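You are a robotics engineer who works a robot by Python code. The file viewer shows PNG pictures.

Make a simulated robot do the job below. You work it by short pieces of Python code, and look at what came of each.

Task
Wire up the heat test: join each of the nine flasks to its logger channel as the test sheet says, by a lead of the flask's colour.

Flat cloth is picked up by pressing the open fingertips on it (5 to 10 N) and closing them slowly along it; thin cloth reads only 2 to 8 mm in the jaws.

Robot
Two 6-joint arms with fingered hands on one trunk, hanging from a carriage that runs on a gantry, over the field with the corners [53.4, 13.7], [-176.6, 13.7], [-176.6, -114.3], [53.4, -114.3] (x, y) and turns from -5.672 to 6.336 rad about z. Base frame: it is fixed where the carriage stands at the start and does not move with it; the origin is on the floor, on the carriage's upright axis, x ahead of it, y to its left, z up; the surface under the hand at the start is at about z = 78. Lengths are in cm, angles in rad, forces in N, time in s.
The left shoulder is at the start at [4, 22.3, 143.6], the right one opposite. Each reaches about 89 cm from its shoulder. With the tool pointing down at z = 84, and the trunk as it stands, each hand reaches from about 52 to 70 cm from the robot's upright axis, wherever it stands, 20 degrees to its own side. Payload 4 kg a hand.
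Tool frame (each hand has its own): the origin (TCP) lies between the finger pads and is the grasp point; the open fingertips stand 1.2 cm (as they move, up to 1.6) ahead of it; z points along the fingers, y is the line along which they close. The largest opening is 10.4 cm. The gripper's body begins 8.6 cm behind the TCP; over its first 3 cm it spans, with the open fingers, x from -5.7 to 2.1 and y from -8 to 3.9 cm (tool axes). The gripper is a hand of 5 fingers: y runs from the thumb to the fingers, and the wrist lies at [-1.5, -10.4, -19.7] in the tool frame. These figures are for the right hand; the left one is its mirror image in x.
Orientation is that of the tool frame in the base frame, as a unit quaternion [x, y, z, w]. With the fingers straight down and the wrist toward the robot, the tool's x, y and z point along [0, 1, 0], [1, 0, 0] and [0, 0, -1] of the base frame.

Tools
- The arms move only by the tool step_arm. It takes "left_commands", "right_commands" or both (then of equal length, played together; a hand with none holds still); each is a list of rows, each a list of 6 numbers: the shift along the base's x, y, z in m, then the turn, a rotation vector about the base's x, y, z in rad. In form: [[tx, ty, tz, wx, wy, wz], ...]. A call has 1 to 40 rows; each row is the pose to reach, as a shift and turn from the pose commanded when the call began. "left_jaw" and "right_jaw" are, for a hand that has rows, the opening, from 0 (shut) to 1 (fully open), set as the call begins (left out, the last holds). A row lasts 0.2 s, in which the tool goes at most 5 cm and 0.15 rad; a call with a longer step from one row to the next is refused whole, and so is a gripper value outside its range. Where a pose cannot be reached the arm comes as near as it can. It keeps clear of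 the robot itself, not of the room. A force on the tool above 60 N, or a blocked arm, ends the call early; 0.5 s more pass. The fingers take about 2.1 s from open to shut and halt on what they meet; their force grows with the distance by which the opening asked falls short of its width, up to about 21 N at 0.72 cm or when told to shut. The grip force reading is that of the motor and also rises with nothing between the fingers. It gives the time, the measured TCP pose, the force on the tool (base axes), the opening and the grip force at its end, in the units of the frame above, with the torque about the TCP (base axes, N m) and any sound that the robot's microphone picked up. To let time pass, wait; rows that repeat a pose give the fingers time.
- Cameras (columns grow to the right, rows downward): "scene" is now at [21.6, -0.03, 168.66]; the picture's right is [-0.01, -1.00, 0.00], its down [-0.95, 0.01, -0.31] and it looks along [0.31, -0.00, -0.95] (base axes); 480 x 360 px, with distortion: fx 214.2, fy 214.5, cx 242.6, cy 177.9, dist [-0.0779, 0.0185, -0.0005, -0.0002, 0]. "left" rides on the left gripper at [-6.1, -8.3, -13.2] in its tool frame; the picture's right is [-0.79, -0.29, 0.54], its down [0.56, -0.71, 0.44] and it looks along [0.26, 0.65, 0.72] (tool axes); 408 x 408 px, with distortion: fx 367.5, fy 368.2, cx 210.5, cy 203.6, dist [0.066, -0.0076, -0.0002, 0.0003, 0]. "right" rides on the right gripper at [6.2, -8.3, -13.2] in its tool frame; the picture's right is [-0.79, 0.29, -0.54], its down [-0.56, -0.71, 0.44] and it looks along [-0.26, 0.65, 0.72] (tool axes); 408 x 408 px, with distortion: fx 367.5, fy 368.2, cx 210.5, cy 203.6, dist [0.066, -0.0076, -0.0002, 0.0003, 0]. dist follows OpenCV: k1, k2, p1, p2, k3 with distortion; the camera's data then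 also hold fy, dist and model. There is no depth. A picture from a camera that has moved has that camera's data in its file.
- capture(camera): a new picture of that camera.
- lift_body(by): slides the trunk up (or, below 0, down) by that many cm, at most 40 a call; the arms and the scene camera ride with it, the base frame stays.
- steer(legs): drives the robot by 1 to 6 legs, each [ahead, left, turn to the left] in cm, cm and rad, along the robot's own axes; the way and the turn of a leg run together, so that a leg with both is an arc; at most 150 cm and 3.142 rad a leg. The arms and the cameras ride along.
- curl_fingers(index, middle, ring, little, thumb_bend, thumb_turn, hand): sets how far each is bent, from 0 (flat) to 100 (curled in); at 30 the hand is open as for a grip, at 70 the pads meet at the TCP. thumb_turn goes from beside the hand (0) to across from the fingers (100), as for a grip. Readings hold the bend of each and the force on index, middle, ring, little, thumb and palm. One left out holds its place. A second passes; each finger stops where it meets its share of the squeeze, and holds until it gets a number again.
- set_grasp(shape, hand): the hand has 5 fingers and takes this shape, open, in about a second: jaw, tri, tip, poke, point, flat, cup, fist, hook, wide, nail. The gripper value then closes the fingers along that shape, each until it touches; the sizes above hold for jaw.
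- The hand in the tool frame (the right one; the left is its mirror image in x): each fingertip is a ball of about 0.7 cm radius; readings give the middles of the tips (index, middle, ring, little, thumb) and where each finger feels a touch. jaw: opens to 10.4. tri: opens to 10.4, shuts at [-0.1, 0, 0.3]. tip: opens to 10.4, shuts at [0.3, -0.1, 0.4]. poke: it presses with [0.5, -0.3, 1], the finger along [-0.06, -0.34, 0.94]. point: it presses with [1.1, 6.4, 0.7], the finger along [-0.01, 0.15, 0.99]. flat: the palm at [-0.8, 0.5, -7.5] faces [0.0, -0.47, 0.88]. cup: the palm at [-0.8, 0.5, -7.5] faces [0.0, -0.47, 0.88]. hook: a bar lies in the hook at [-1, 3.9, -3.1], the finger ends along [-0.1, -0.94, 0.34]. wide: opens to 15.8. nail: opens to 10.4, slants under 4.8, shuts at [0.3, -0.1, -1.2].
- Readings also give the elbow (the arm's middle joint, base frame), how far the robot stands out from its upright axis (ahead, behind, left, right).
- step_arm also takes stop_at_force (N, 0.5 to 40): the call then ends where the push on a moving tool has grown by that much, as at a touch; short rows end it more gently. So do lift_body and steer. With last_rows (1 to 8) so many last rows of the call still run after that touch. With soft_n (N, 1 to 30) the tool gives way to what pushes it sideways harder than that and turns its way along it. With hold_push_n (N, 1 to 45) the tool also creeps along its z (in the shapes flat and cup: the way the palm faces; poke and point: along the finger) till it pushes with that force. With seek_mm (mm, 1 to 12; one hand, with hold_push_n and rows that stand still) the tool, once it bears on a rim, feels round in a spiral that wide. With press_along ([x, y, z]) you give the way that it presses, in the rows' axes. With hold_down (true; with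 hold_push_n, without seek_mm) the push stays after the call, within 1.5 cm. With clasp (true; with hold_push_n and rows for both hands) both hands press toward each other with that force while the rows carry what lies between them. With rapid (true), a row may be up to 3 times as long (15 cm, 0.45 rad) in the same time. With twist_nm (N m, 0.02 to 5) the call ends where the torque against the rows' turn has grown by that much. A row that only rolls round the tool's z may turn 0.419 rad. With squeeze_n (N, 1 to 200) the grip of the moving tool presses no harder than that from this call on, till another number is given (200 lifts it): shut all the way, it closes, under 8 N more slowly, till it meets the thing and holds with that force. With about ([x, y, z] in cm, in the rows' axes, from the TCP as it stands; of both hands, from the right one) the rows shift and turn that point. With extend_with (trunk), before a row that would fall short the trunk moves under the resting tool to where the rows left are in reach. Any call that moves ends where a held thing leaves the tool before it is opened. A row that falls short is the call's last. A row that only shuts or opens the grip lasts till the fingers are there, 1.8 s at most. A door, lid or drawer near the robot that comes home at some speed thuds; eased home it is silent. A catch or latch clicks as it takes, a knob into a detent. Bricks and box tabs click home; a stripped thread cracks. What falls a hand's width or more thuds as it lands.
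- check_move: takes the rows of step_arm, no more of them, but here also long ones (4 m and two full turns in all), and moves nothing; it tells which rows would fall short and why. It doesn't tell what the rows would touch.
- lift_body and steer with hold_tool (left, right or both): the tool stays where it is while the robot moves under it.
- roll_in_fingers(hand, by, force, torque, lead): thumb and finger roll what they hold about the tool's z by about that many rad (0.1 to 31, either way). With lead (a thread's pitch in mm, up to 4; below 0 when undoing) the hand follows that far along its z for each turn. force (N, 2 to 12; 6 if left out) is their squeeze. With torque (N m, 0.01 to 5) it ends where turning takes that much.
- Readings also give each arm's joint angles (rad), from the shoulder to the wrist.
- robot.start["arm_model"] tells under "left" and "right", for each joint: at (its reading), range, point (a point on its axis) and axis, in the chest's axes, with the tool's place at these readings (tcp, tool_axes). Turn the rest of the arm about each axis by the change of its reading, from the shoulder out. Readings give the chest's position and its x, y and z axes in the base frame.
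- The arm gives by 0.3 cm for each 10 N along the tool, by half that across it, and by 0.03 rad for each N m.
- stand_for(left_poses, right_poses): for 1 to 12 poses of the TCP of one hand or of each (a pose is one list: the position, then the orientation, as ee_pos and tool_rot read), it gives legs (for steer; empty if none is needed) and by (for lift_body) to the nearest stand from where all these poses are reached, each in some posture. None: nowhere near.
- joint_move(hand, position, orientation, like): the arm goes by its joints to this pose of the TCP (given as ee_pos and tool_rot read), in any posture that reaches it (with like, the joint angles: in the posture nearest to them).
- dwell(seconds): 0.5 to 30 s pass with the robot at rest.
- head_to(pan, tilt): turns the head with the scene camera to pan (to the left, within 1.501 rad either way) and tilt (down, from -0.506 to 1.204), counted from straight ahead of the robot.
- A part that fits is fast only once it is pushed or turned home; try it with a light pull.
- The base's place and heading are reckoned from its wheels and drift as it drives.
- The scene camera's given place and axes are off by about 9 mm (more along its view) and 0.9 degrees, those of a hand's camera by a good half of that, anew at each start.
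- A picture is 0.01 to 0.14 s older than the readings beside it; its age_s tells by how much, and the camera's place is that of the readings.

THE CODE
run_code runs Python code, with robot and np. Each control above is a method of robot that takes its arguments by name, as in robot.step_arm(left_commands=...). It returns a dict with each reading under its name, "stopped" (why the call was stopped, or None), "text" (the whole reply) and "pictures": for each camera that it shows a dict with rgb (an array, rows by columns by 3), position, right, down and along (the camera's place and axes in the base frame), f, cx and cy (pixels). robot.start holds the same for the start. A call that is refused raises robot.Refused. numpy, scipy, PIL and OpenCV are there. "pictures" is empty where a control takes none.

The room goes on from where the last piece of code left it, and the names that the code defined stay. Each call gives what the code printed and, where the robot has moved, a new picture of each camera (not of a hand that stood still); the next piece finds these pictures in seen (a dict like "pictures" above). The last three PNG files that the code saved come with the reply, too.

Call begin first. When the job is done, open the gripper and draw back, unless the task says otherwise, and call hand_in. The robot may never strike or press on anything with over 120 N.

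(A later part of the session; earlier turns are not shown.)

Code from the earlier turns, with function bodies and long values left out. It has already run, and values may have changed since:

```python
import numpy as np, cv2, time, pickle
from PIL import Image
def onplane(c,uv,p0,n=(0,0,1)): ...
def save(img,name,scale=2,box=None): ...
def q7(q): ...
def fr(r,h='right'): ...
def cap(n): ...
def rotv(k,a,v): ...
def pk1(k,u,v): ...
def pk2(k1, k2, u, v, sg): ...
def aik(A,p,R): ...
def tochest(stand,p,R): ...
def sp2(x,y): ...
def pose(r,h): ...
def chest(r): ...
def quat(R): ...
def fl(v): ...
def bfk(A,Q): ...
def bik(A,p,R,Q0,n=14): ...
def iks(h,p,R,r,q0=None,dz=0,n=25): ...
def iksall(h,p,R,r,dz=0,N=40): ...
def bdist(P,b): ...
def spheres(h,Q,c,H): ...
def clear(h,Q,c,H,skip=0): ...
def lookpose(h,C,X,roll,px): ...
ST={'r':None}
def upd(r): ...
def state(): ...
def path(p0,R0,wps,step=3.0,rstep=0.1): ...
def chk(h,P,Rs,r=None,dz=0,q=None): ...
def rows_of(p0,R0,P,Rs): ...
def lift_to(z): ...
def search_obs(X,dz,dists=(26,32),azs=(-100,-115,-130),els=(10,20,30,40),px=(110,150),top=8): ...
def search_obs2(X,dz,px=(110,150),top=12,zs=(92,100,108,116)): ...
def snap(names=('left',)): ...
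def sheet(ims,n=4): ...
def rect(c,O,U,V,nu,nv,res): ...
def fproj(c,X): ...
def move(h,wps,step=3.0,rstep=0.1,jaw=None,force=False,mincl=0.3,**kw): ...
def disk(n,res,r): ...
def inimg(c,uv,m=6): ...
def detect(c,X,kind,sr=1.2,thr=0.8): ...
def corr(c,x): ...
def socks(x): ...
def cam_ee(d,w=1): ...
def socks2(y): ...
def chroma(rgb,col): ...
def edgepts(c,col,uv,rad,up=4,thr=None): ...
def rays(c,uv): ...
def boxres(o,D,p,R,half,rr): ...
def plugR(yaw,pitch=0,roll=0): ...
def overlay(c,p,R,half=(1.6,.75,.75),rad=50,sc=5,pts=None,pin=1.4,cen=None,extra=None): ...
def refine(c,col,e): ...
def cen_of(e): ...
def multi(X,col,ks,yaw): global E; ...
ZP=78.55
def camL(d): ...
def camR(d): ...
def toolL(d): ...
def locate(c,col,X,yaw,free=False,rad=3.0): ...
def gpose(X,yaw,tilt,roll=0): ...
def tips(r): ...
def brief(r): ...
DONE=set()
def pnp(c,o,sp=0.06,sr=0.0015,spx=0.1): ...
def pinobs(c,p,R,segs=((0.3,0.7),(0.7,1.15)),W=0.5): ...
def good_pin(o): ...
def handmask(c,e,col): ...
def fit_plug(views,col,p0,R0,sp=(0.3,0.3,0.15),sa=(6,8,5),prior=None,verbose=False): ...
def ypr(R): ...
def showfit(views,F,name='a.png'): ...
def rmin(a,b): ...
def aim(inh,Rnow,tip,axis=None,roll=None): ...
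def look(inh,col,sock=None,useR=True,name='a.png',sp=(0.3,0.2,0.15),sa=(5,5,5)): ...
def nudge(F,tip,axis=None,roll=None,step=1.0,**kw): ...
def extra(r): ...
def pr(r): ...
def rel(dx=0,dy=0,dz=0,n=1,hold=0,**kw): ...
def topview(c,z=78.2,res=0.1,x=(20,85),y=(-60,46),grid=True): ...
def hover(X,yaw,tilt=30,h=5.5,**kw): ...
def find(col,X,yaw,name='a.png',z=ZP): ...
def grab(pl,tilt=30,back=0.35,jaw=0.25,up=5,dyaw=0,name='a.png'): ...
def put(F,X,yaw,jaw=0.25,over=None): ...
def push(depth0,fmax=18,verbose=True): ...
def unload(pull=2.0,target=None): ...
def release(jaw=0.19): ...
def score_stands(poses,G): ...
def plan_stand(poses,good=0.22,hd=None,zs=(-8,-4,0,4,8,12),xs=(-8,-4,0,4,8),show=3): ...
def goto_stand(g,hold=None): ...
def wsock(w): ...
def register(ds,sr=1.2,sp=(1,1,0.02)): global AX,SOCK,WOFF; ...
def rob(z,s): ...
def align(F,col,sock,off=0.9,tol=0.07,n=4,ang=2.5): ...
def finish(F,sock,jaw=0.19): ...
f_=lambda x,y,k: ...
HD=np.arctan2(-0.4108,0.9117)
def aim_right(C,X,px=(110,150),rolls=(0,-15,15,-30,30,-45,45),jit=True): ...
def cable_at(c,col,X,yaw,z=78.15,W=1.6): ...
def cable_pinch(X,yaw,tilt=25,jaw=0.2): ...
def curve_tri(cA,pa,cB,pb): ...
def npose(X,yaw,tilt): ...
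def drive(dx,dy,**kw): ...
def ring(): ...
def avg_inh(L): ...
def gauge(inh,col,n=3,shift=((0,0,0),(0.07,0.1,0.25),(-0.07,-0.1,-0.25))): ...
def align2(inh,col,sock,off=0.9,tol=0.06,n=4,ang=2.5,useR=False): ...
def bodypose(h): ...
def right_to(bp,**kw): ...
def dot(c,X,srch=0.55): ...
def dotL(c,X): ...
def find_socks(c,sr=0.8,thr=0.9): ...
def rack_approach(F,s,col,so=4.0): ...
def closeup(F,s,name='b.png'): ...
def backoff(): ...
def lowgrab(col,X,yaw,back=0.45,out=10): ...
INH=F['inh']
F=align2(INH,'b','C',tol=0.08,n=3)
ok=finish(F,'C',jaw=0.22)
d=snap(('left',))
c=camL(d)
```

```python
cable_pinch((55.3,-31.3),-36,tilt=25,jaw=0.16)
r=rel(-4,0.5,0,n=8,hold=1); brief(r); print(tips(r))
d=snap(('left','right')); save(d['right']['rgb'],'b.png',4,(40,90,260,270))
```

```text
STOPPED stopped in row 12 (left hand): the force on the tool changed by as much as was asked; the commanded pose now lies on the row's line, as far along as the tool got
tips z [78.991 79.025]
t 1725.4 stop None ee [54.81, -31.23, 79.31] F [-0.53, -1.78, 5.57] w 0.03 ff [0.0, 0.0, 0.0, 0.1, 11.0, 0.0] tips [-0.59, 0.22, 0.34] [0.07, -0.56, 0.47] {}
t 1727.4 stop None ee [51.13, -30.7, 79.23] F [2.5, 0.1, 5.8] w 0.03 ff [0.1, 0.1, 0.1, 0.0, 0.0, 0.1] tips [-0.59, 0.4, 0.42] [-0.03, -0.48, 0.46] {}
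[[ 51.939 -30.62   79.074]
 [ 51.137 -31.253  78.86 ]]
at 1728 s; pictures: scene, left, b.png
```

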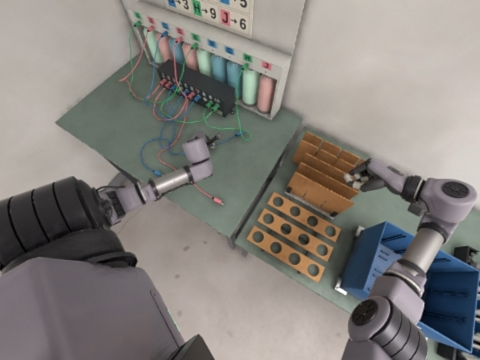

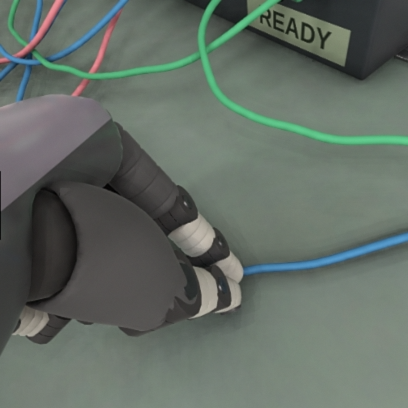

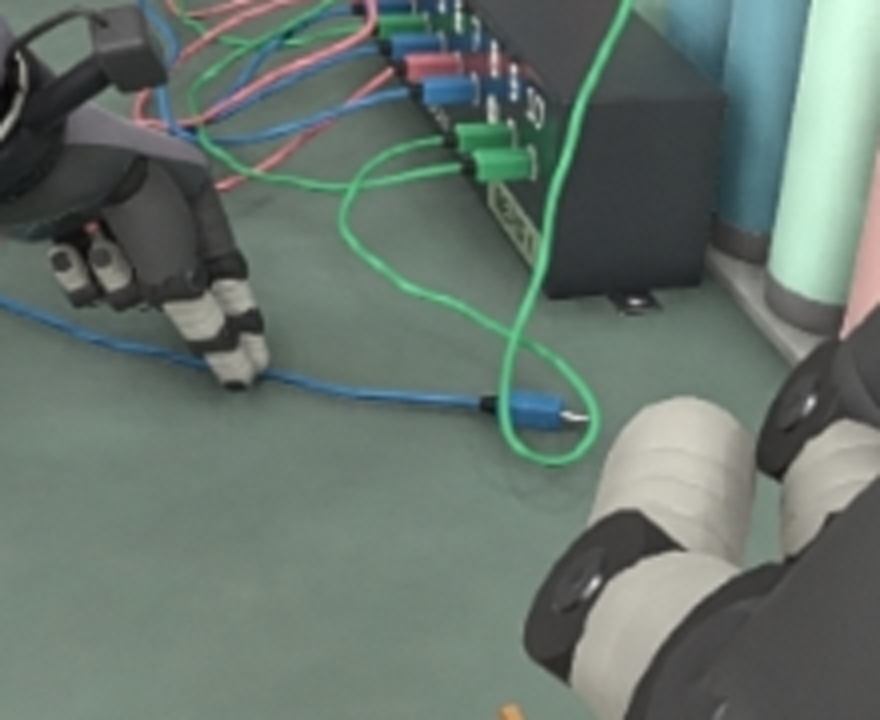

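```python
p,R=pose(ST['r'],'left')
r=move('left',(p+[-5.5,-1.0,0.03],R),step=0.5,mincl=-1.5); brief(r)
p,R=pose(ST['r'],'left')
r=move('left',(p+[-5.5,-2.0,0.03],R),step=0.5,mincl=-1.5); brief(r)
d=snap(('left','right')); save(d['right']['rgb'],'b.png',4,(0,90,260,270))
rel(0,0,0.3,hold=1); rel(hold=4,left_jaw=0.24,squeeze_n=15); rel(0,0,5,n=5)
d=snap(('left','right','scene')); Image.fromarray(topview(camR(d),res=0.05,x=(35,72),y=(-55,-10))).save('a.png')
```

```text
t 1733.1 stop None ee [45.56, -31.56, 79.31] F [2.3, -0.5, 5.9] w 0.03 ff [0.1, 0.0, 0.0, 0.0, 0.0, 0.1] tips [-0.59, 0.41, 0.56] [-0.06, -0.33, 0.46] {}
t 1736.0 stop None ee [39.93, -33.62, 79.25] F [1.6, 1.0, 4.2] w 0.03 ff [0.0, 0.0, 0.0, 0.0, 0.0, 0.0] tips [-0.59, 0.41, 0.56] [0.06, -0.38, 0.39] {}
at 1742 s; pictures: scene, left, b.png, a.png
```

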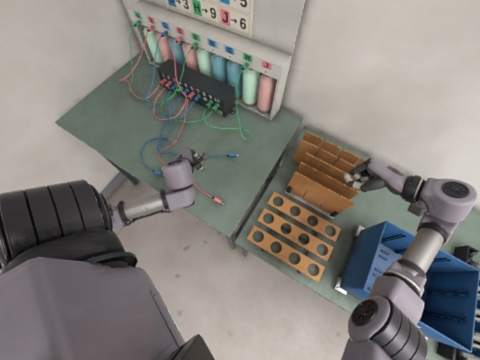

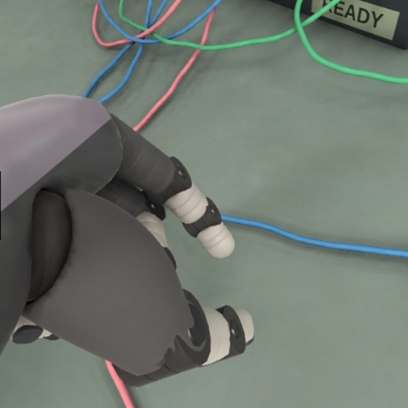

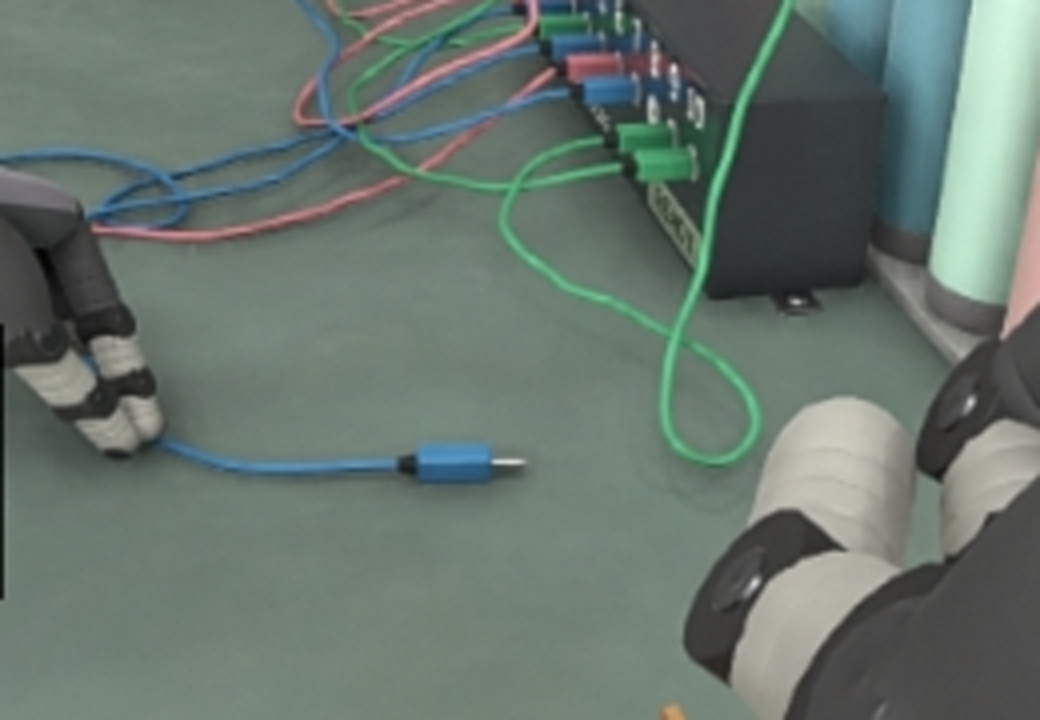

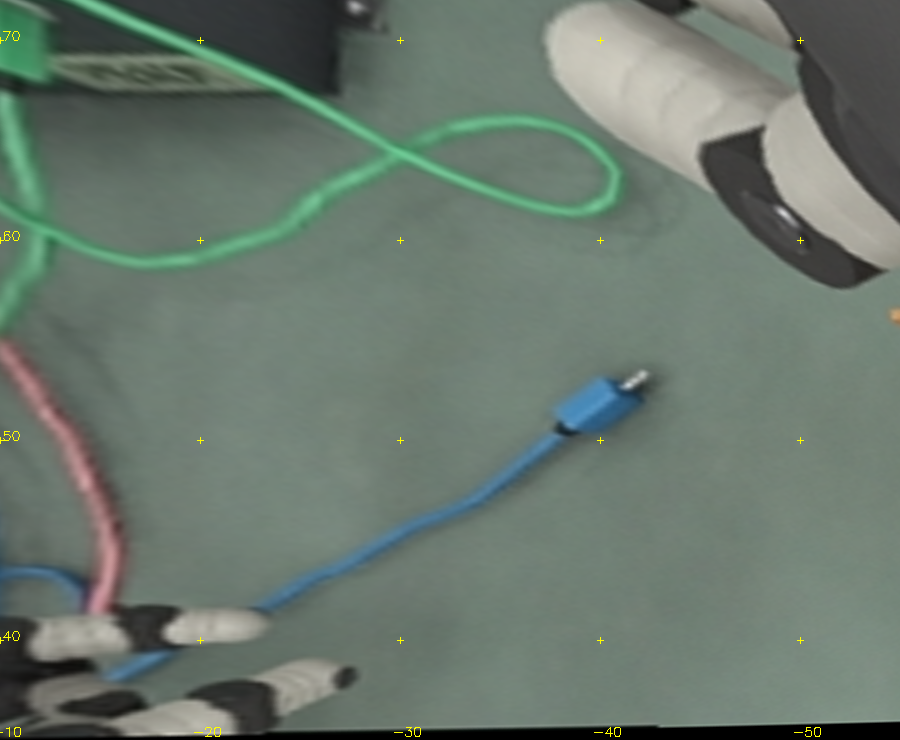

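```python
r=goto_stand(np.r_[-9,-64,131,HD])
hover((51.5,-40.3),-45,h=6)
pl=find('b',(51.5,-40.3),-50,name='b.png')
assert pl['inl']>0.7
F=grab(pl,jaw=0.24,up=7,back=0.45,dyaw=0)
```

```text
stand [-9.0, -63.88, 131.16] -0.405 hand [36.56, -33.54, 84.26]
plug [ 51.78 -40.29  78.55] -54.3 inliers 0.98
STOPPED stopped in row 12 (left hand): the force on the tool changed by as much as was asked; the commanded pose now lies on the row's line, as far along as the tool got
tips z [78.8  78.92]
t 1753.4 stop None ee [51.21, -39.68, 79.19] F [-0.62, -1.0, 4.06] w 0.58 ff [14.3, 0.0, 0.1, 0.0, 18.6, 0.0] tips [-0.66, 0.75, 0.38] [0.14, -1.33, 0.26] {}
on table [ 51.5  -40.49  78.54] [-60.3  -0.4   2.8] in hand [-0.347 -0.365  0.976] [-0.808 -0.312  0.5  ]
t 1756.3 stop None ee [51.03, -39.74, 85.89] F [-0.3, -0.3, -0.1] w 0.63 ff [7.5, 0.1, 0.0, 0.0, 7.3, 0.0] tips [-0.61, 0.8, 0.35] [-0.04, -1.41, 0.31] {}
   plug from pinch [ 0.39 -0.01 -0.55]
socks L 1 0.01 [-0.05 -0.01 -0.02] R 3 0.02 | change [ 0.04  0.02 -0.01 -0.11 -0.85  1.19] ypr [-59.1   0.2   2.8] sd [0.01 0.04 0.11] pins [[-0.0, 0.0]] ff 7.3 7.2 F [-0.26, -0.06, -0.25]
at 1757 s; pictures: scene, right, left, b.png, a.png
```

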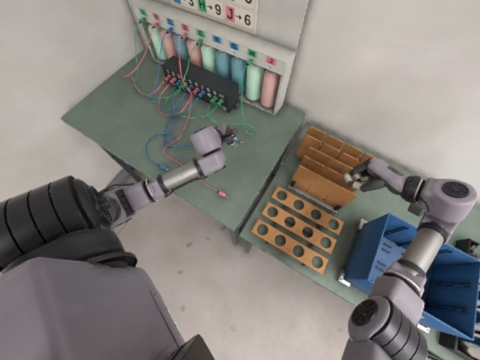

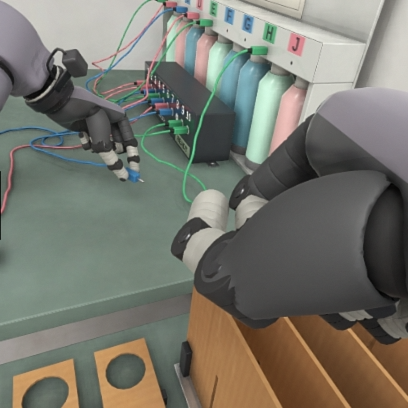

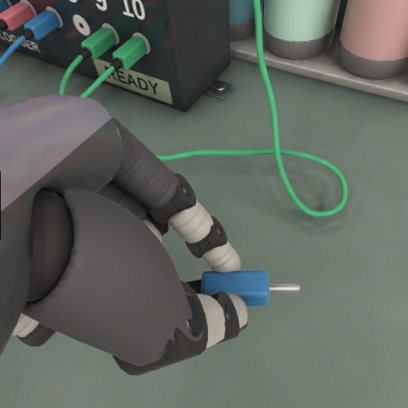

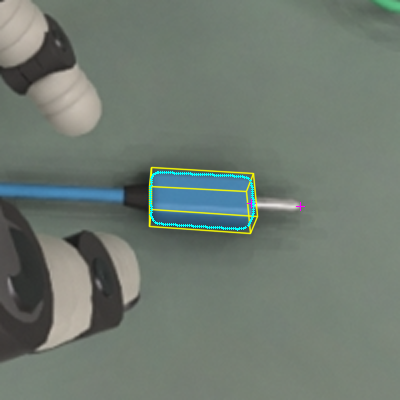

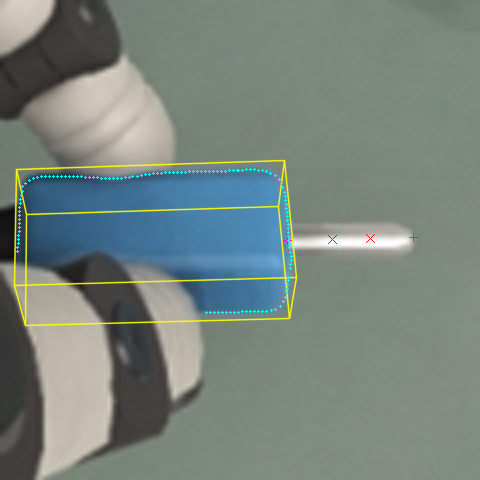

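```python
p,R=F['tool']
T0=aim(F['inh'],R,np.r_[53,-36,92],roll=0)
r=move('left',[T0],step=1.5); brief(r)
r=goto_stand(np.r_[-9,-54,142,HD]); brief(r)
d=snap(('left','right','scene')); save(d['right']['rgb'],'a.png',4,(0,60,260,300)); save(d['left']['rgb'],'b.png',2)
```

```text
t 1759.6 stop None ee [49.35, -35.76, 92.69] F [0.1, 0.9, 0.1] w 0.51 ff [8.1, 0.0, 0.0, 0.0, 8.0, 0.0] tips [-0.61, 0.8, 0.35] [-0.03, -1.44, 0.33] {}
stand [-8.93, -54.2, 142.07] -0.399 hand [49.44, -25.87, 103.7]
t 1763.1 stop None ee [49.44, -25.87, 103.7] F [0.3, -0.1, -0.5] w 0.44 ff [7.9, 0.1, 0.0, 0.1, 8.0, 0.1] tips [-0.63, 0.65, 0.37] [0.0, -1.49, 0.37] {}
at 1764 s; pictures: scene, right, left, a.png, b.png
```

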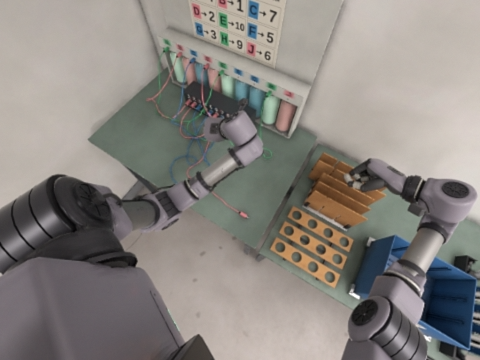

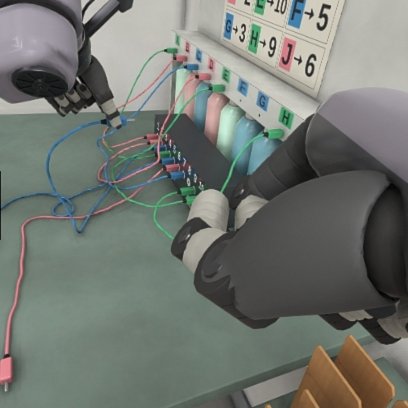

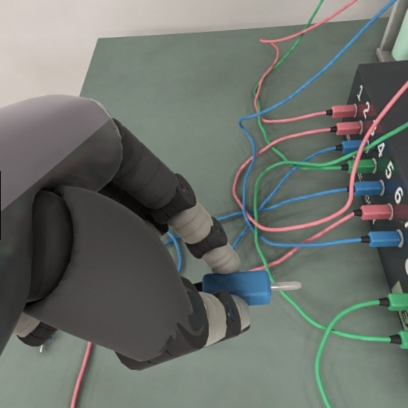

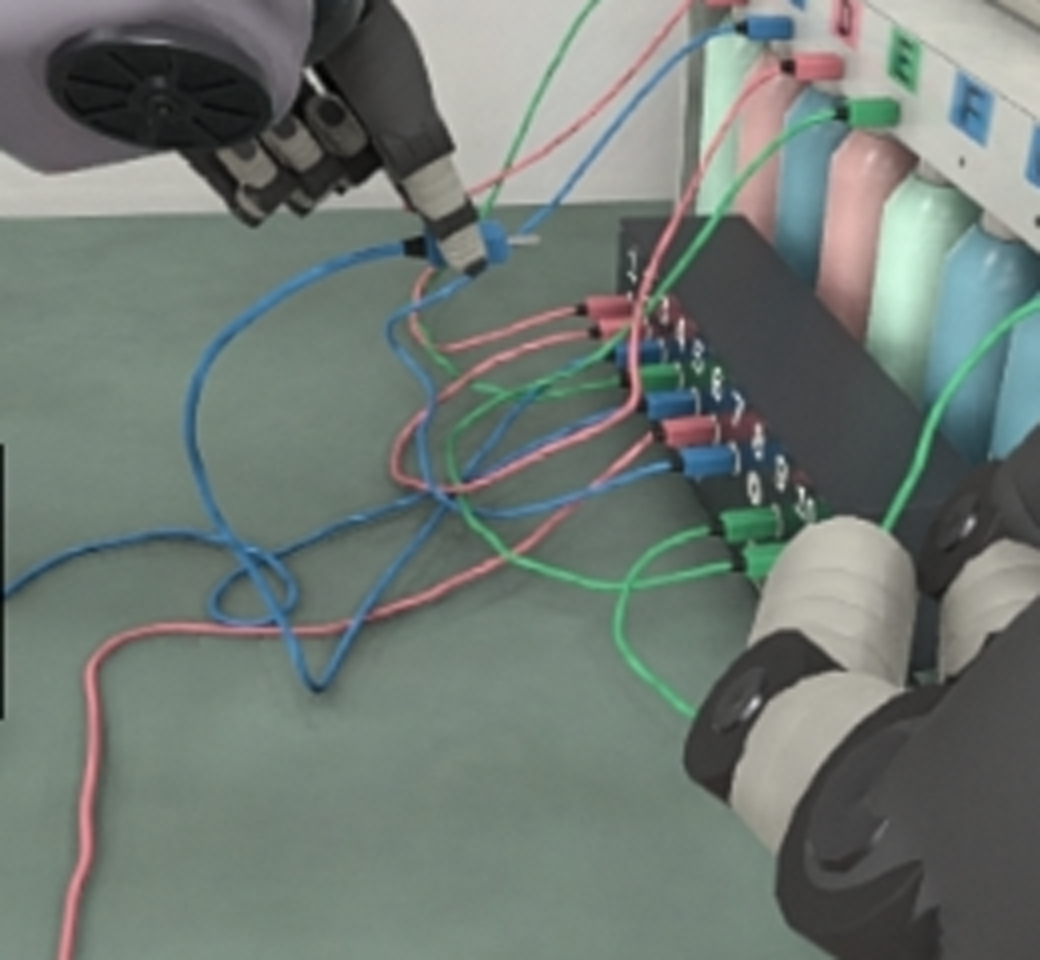

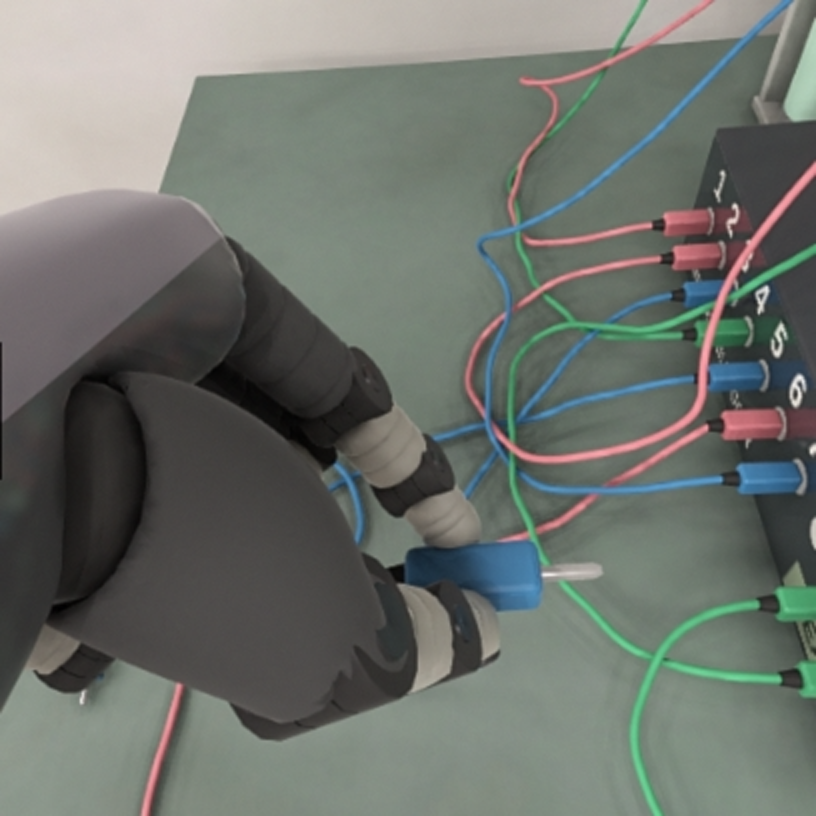

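```python
p,R=pose(ST['r'],'left'); move('left',(p+[0,-5,0],R),step=2)
r=goto_stand(np.r_[4,-45.5,142,HD]); brief(r)
F=rack_approach(F,'G','b'); INH=F['inh']
F=align2(INH,'b','G',tol=0.08,n=3); closeup(F,'G','a.png')
```

```text
stand [4.16, -45.39, 142.03] -0.423 hand [62.91, -23.36, 103.86]
t 1766.7 stop None ee [62.91, -23.36, 103.86] F [-0.3, 0.3, 0.2] w 0.44 ff [7.9, 0.1, 0.0, 0.0, 7.7, 0.0] tips [-0.63, 0.65, 0.37] [0.0, -1.49, 0.37] {}
registered [ 0.059  0.117 -0.004] sd [0.058 0.064 0.003] n [1, 2] max res 0.6
   plug from pinch [ 0.4   0.03 -0.53]
socks L 1 0.0 [ 0.01 -0.01 -0.  ] R 2 0.03 | change [ 0.06 -0.03  0.01  2.06 -2.18  3.07] ypr [2.6 2.3 4.5] sd [0.01 0.02 0.04] pins [[0.0, 0.01], [0.0, -0.0]] ff 7.8 7.8 F [0.47, -0.12, -0.17]
   tip - socket [-4.234 -0.107  0.107]
   plug from pinch [ 0.4   0.02 -0.53]
socks L 1 0.0 [ 0.01 -0.01 -0.  ] R 2 0.03 | change [-0.   -0.    0.    0.38  0.29  0.1 ] ypr [2.7 2.1 4.8] sd [0.01 0.02 0.04] pins [[0.0, 0.0], [0.0, 0.0]] ff 7.8 7.8 F [0.03, 0.1, 0.05]
   tip - socket [-4.233 -0.097  0.095]
   plug from pinch [ 0.39 -0.   -0.44]
socks L 2 0.06 [-0.07 -0.01  0.06] R 2 0.03 | change [-0.01  0.05  0.03 -0.6  -0.85 -0.45] ypr [-0.5  0.7  4.4] sd [0.01 0.02 0.04] pins [[0.0, 0.01], [-0.0, 0.0]] ff 7.9 8.0 F [-0.05, 0.61, -0.35]
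   tip - socket [-3.756  0.113  0.079]
   plug from pinch [ 0.39 -0.   -0.44]
socks L 2 0.06 [-0.07 -0.01  0.07] R 2 0.03 | change [-0.   -0.    0.   -0.11 -0.01  0.01] ypr [-0.5  0.8  4.3] sd [0.01 0.02 0.03] pins [[-0.0, 0.01]] ff 7.9 8.0 F [0.03, -0.09, -0.45]
   tip - socket [-3.753  0.116  0.074]
   plug from pinch [ 0.39 -0.   -0.44]
socks L 2 0.07 [-0.04 -0.06  0.12] R 1 0.0 | change [-0.01  0.   -0.    0.04 -0.02  0.04] ypr [-0.5  0.8  4.4] sd [0.01 0.02 0.03] pins [[-0.0, 0.01]] ff 8.1 8.0 F [0.08, -0.6, -0.39]
   tip - socket [-0.793 -0.028 -0.04 ]
at 1774 s; pictures: scene, right, left, c.png, b.png, a.png
```

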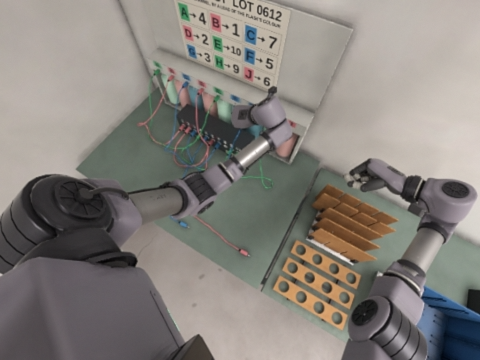

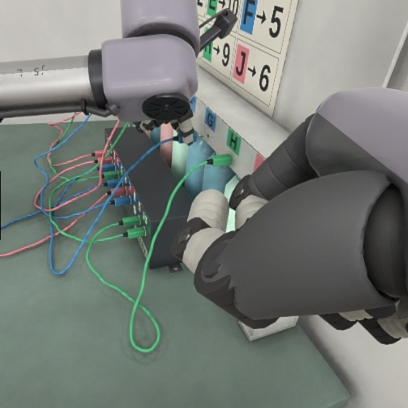

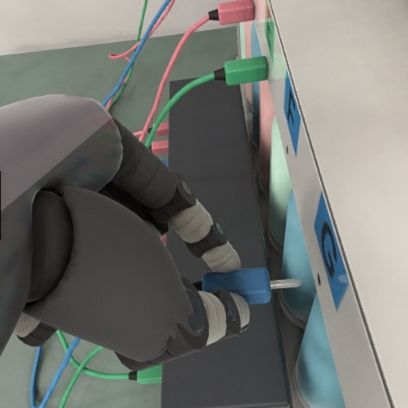

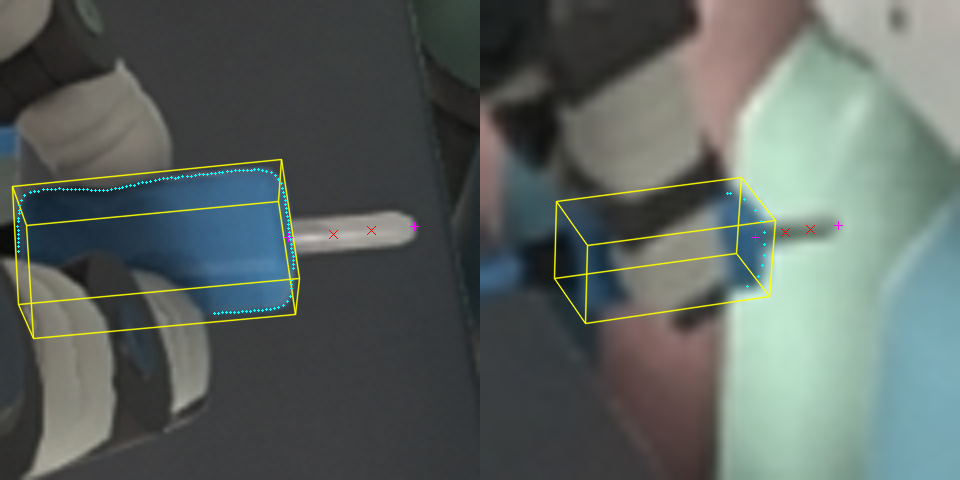

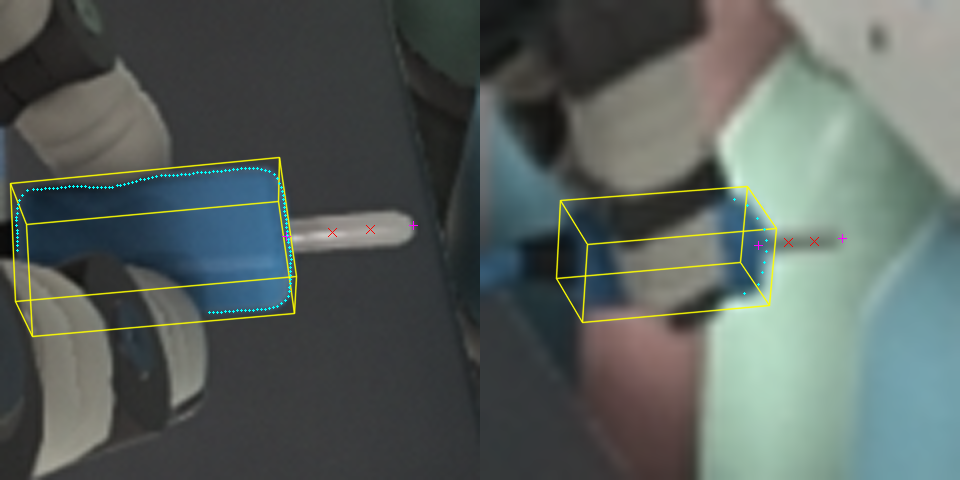

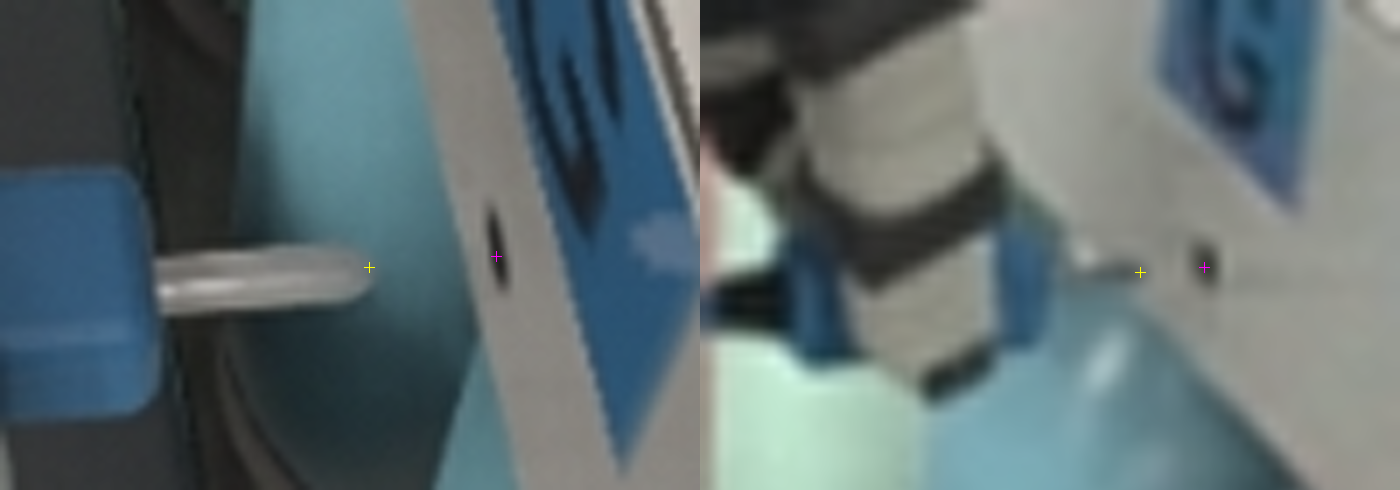

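```python
rel(0,0.05,0.03,hold=1)
ok=finish(F,'G',jaw=0.22); print(ok,DONE)
if ok:
    backoff()
    r=goto_stand(np.r_[-22,-46,142,HD])
    move('left',gpose((36,-18,103),-30,30),step=2)
    d=snap(('left','right','scene')); Image.fromarray(topview(camR(d),res=0.06,x=(22,68),y=(-52,10))).save('a.png'); save(d['right']['rgb'],'b.png',2)
    g=plan_stand([gpose((29,-18,ZP),-85,30),gpose((28,-16,ZP+7),-75,30),gpose((31,-18,90),-40,30)],xs=(-44,-40,-36,-32,-28,-24,-20),zs=(-8,-4,0),hd=(HD,-0.6),show=6)
```

```text
0.07:-0.2,0.1,-0.5 | 0.20:-0.0,0.3,-0.3 | 0.40:-1.9,0.2,0.3 | 0.79:-2.5,0.9,-0.1 | 0.90:-4.6,0.3,0.4 | 1.07:-8.7,-0.2,0.0 | 1.15:-13.2,-0.7,1.2 | 1.51:-11.0,-0.1,-0.2 snap | 1.67:-12.7,-0.0,1.0 | 1.71:-16.3,-1.7,1.5
75.26:-11.4,-0.1,0.2 | 75.16:-6.1,-0.2,-0.0 | 74.93:-0.5,1.1,-0.9 | 74.90:1.9,0.4,-0.2 | 74.86:5.2,-0.8,0.2
True {'6', 'G', '3', '7', '4', '9', 'E', 'D', 'A', '1', 'B', '2', 'H', '5', '10', 'C'}
stand [-21.8, -46.18, 141.95] -0.425 hand [42.88, -23.58, 107.43]
here [-0.12 -0.04  0.59]
[-32.   -38.   126.    -0.42] [0.4  0.44 0.44]
[-36.   -38.   126.    -0.42] [0.42 0.51 0.48]
[-40.   -38.   126.    -0.42] [0.43 0.58 0.53]
[-36.   -34.   126.    -0.42] [0.49 0.61 0.4 ]
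[-40.   -34.   126.    -0.42] [0.48 0.67 0.42]
[-36.   -34.   130.    -0.42] [0.38 0.58 0.38]
at 1801 s; pictures: scene, right, left, a.png, b.png
```

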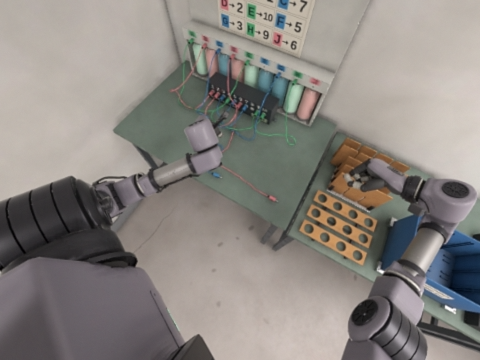

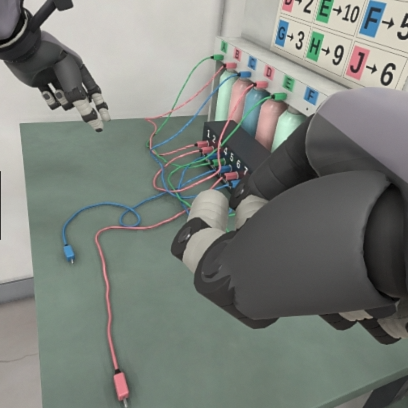

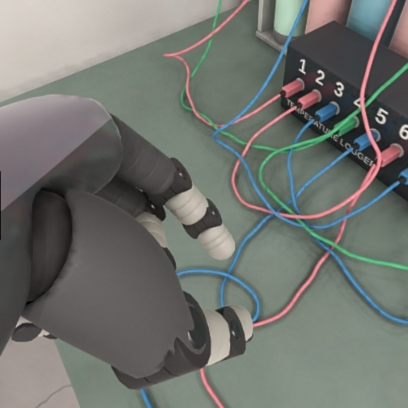

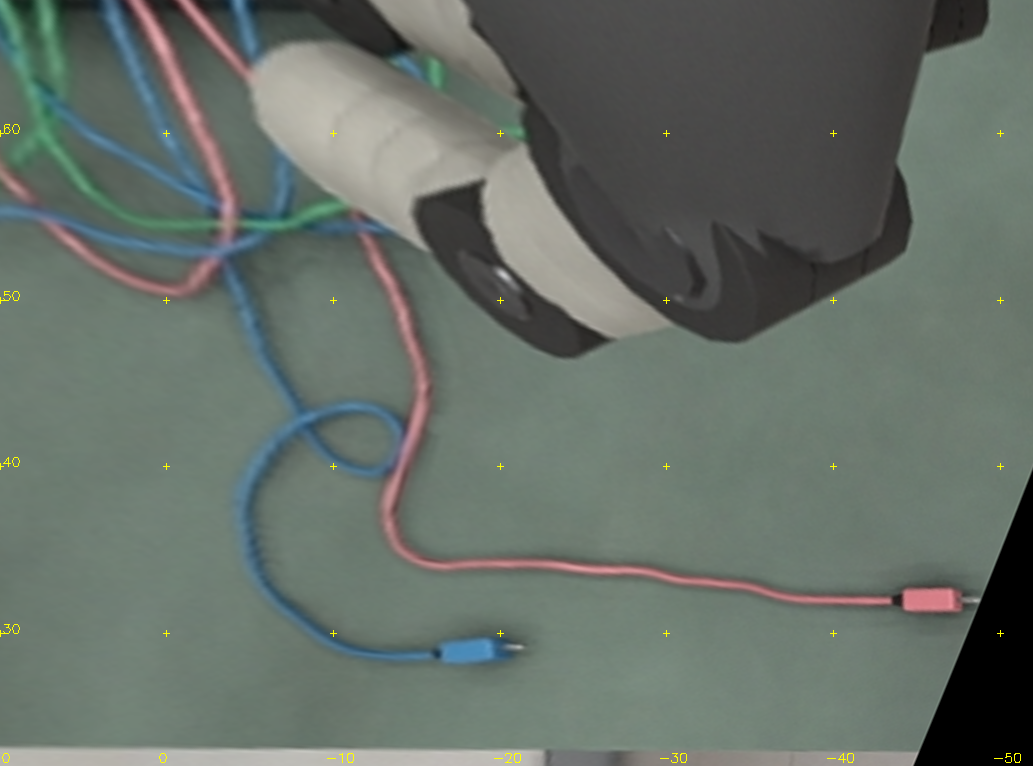

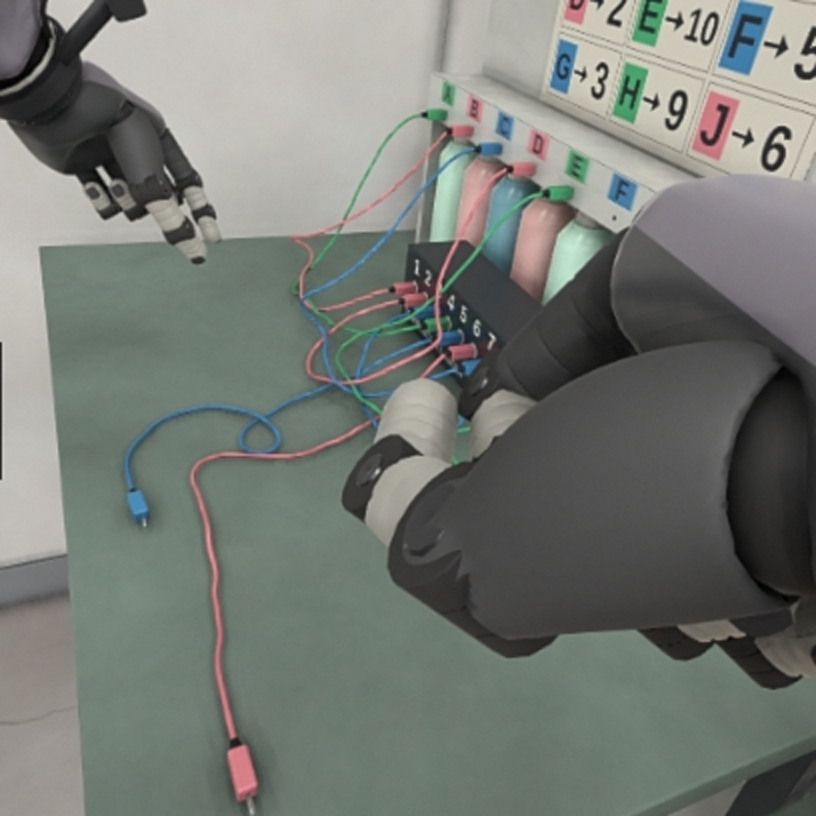

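```python
r=goto_stand(np.r_[-30,-40,142,HD])
move('left',gpose((30,-12,100),-55,30),step=2)
r=goto_stand(np.r_[-36,-36,128,HD])
hover((29,-18.2),-80,h=6)
pl=find('b',(29,-18.2),-87,name='b.png')
assert pl['inl']>0.7
F=grab(pl,jaw=0.24,up=7,back=0.45,dyaw=0)
```

```text
stand [-29.66, -40.16, 142.06] -0.419 hand [27.72, -11.7, 103.1]
stand [-35.88, -36.1, 128.15] -0.421 hand [23.4, -7.36, 86.05]
plug [ 28.91 -19.02  78.55] -84.2 inliers 0.88
STOPPED stopped in row 13 (left hand): the force on the tool changed by as much as was asked; the commanded pose now lies on the row's line, as far along as the tool got
tips z [78.96 79.16]
t 1817.6 stop None ee [28.7, -18.16, 79.23] F [-0.7, -0.4, 3.56] w 0.75 ff [12.4, 0.1, 0.1, 0.0, 16.9, 0.0] tips [-0.61, 0.66, 0.37] [-0.06, -1.51, 0.27] {}
on table [ 28.46 -18.95  78.55] [-88.4  -0.2   2. ] in hand [-0.256 -0.381  0.912] [-0.816 -0.288  0.502]
t 1820.9 stop None ee [28.45, -18.21, 85.95] F [0.2, 0.2, -0.3] w 0.66 ff [6.6, 0.1, 0.1, 0.1, 6.7, 0.0] tips [-0.59, 0.8, 0.52] [-0.11, -1.39, 0.3] {}
   plug from pinch [ 0.25 -0.02 -0.49]
socks L 0 0 [0. 0. 0.] R 0 0 | change [ 0.06  0.08 -0.02 -0.06 -0.9   0.74] ypr [-87.8   0.5   2.2] sd [0.01 0.04 0.11] pins [[0.0, 0.01]] ff 6.6 6.6 F [-0.27, -0.16, -0.08]
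at 1821 s; pictures: scene, right, left, b.png, a.png
```

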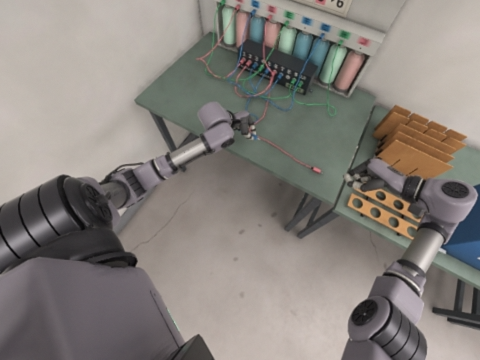

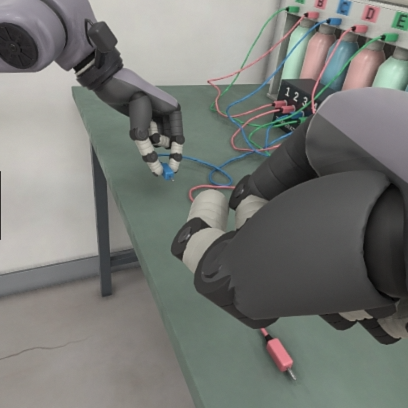

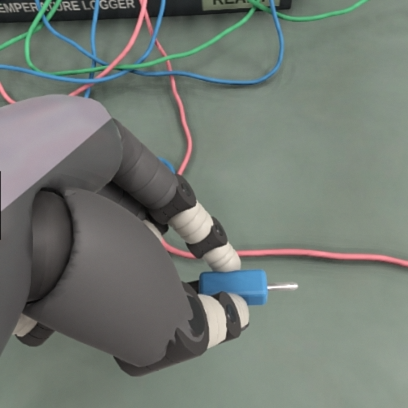

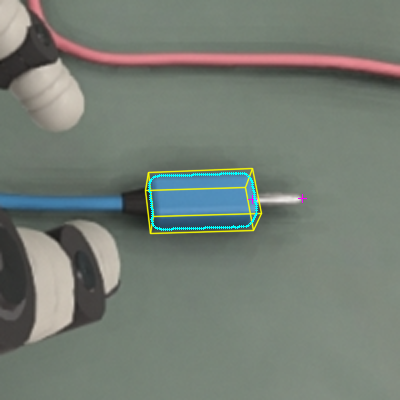

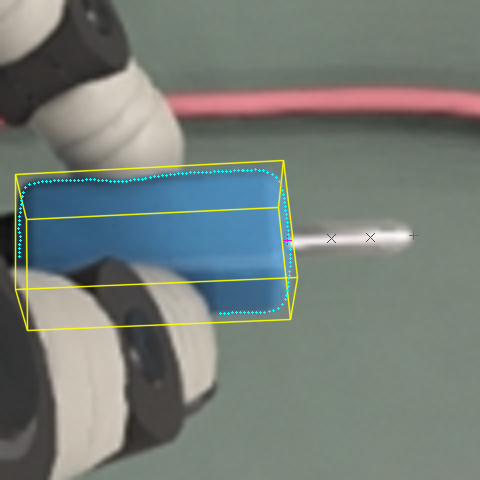

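```python
p,R=F['tool']
T0=aim(F['inh'],R,np.r_[30,-12,88.5],roll=0)
r=move('left',[gpose((28,-15,88),-45,30),T0],step=1.5); brief(r)
r=goto_stand(np.r_[-36,-44,142,HD]); brief(r)
r=goto_stand(np.r_[-18,-44,142,HD]); brief(r)
d=snap(('left','right','scene')); save(d['right']['rgb'],'a.png',4,(0,60,260,300))
```

```text
t 1825.0 stop None ee [26.63, -11.78, 89.23] F [0.9, -0.9, -0.7] w 0.7 ff [6.7, 0.0, 0.0, 0.0, 6.8, 0.0] tips [-0.62, 0.82, 0.38] [0.03, -1.43, 0.31] {}
stand [-36.05, -43.87, 141.78] -0.417 hand [26.31, -19.66, 102.94]
t 1828.8 stop None ee [26.31, -19.66, 102.94] F [0.0, 0.2, -0.5] w 0.63 ff [6.5, 0.0, 0.0, 0.0, 6.4, 0.0] tips [-0.62, 0.82, 0.38] [-0.04, -1.41, 0.28] {}
stand [-17.84, -44.13, 141.6] -0.419 hand [44.65, -20.05, 103.02]
t 1830.7 stop None ee [44.65, -20.05, 103.02] F [0.5, 0.7, 0.2] w 0.64 ff [6.8, 0.0, 0.0, 0.0, 6.8, 0.0] tips [-0.62, 0.82, 0.38] [-0.04, -1.41, 0.28] {}
at 1831 s; pictures: scene, right, left, a.png
```

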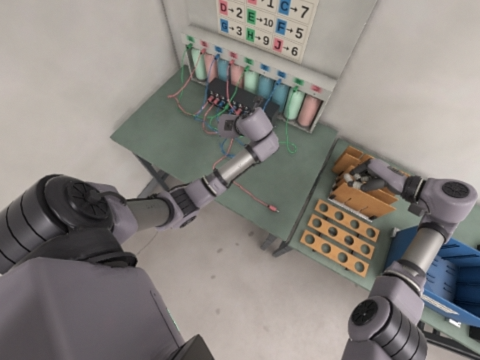

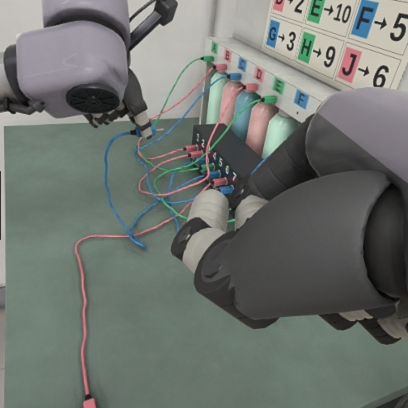

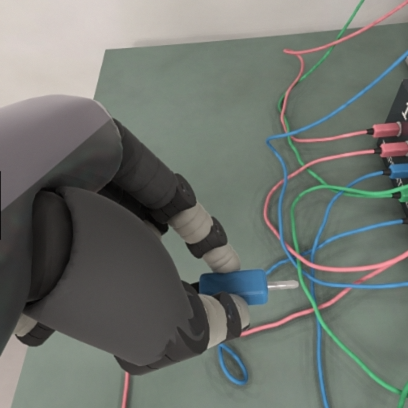

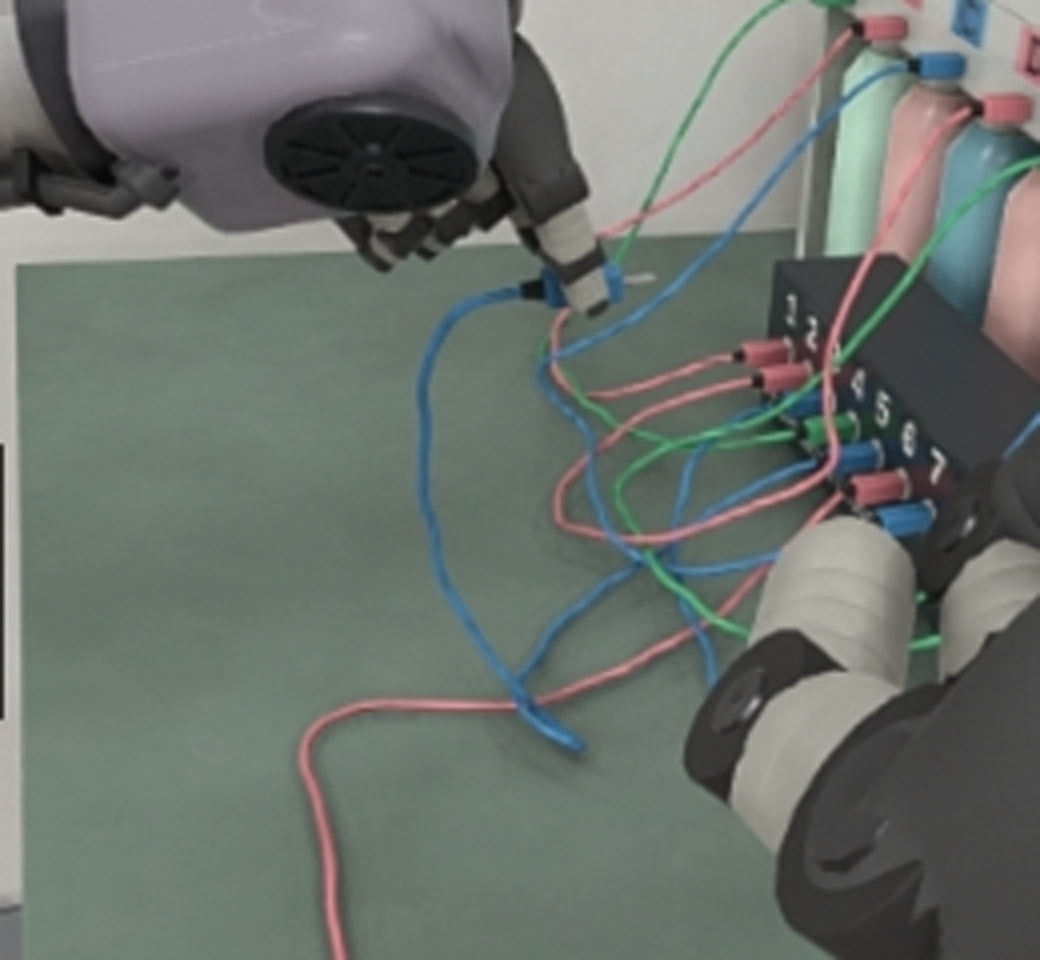

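```python
p,R=pose(ST['r'],'left'); move('left',(p+[-4,-1.5,1],R),step=2)
r=goto_stand(np.r_[4,-37.5,142,HD]); brief(r)
F=rack_approach(F,'F','b'); INH=F['inh']
F=align2(INH,'b','F',tol=0.08,n=3); closeup(F,'F','a.png')
```

```text
stand [3.63, -37.87, 141.78] -0.422 hand [62.3, -15.19, 104.07]
t 1834.2 stop None ee [62.3, -15.19, 104.07] F [0.1, 0.2, -0.4] w 0.64 ff [6.9, 0.0, 0.0, 0.0, 6.8, 0.0] tips [-0.62, 0.82, 0.38] [-0.04, -1.41, 0.28] {}
registered [ 0.011  0.049 -0.004] sd [0.064 0.058 0.006] n [1, 2] max res 0.3
   plug from pinch [ 0.29 -0.06 -0.52]
socks L 1 0.0 [-0.  0.  0.] R 2 0.02 | change [ 0.01 -0.05  0.04  0.24 -3.37  1.24] ypr [0.7 3.5 2.3] sd [0.01 0.02 0.04] pins [[0.0, 0.0], [-0.01, 0.0]] ff 6.8 6.8 F [-0.1, -0.18, -0.33]
   tip - socket [-4.064  0.048  0.25 ]
   plug from pinch [ 0.26 -0.02 -0.49]
socks L 1 0.0 [ 0. -0.  0.] R 2 0.02 | change [-0.05  0.04 -0.06 -0.71  0.72 -3.39] ypr [-2.7  2.7  1.8] sd [0.01 0.02 0.04] pins [[-0.0, 0.01], [-0.01, 0.0]] ff 6.0 6.0 F [-0.16, 0.18, -0.41]
   tip - socket [-4.111 -0.08   0.152]
   plug from pinch [ 0.27 -0.02 -0.5 ]
socks L 1 0.0 [-0.03 -0.04  0.02] R 2 0.01 | change [ 0.04 -0.04  0.01 -0.84 -0.23  1.54] ypr [1.4 0.3 0.8] sd [0.01 0.02 0.04] pins [[-0.0, 0.01], [-0.0, 0.01]] ff 6.5 6.4 F [-0.27, -0.3, 0.15]
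   tip - socket [-3.652 -0.008  0.097]
   plug from pinch [ 0.27 -0.02 -0.5 ]
socks L 1 0.0 [-0.02 -0.04  0.02] R 2 0.01 | change [-0.   -0.    0.   -0.37 -0.01  0.03] ypr [1.4 0.3 0.5] sd [0.01 0.02 0.03] pins [[-0.0, 0.01]] ff 6.5 6.6 F [0.04, -0.08, 0.33]
   tip - socket [-3.656 -0.005  0.093]
   plug from pinch [ 0.26 -0.02 -0.5 ]
socks L 1 0.01 [-0.07 -0.07  0.03] R 2 0.02 | change [-0.01  0.    0.   -0.35 -0.04  0.32] ypr [1.7 0.3 0.6] sd [0.01 0.02 0.03] pins [[-0.0, 0.01]] ff 6.5 6.5 F [0.1, 0.25, -0.44]
   tip - socket [-0.908  0.055  0.029]
at 1841 s; pictures: scene, right, left, c.png, b.png, a.png
```

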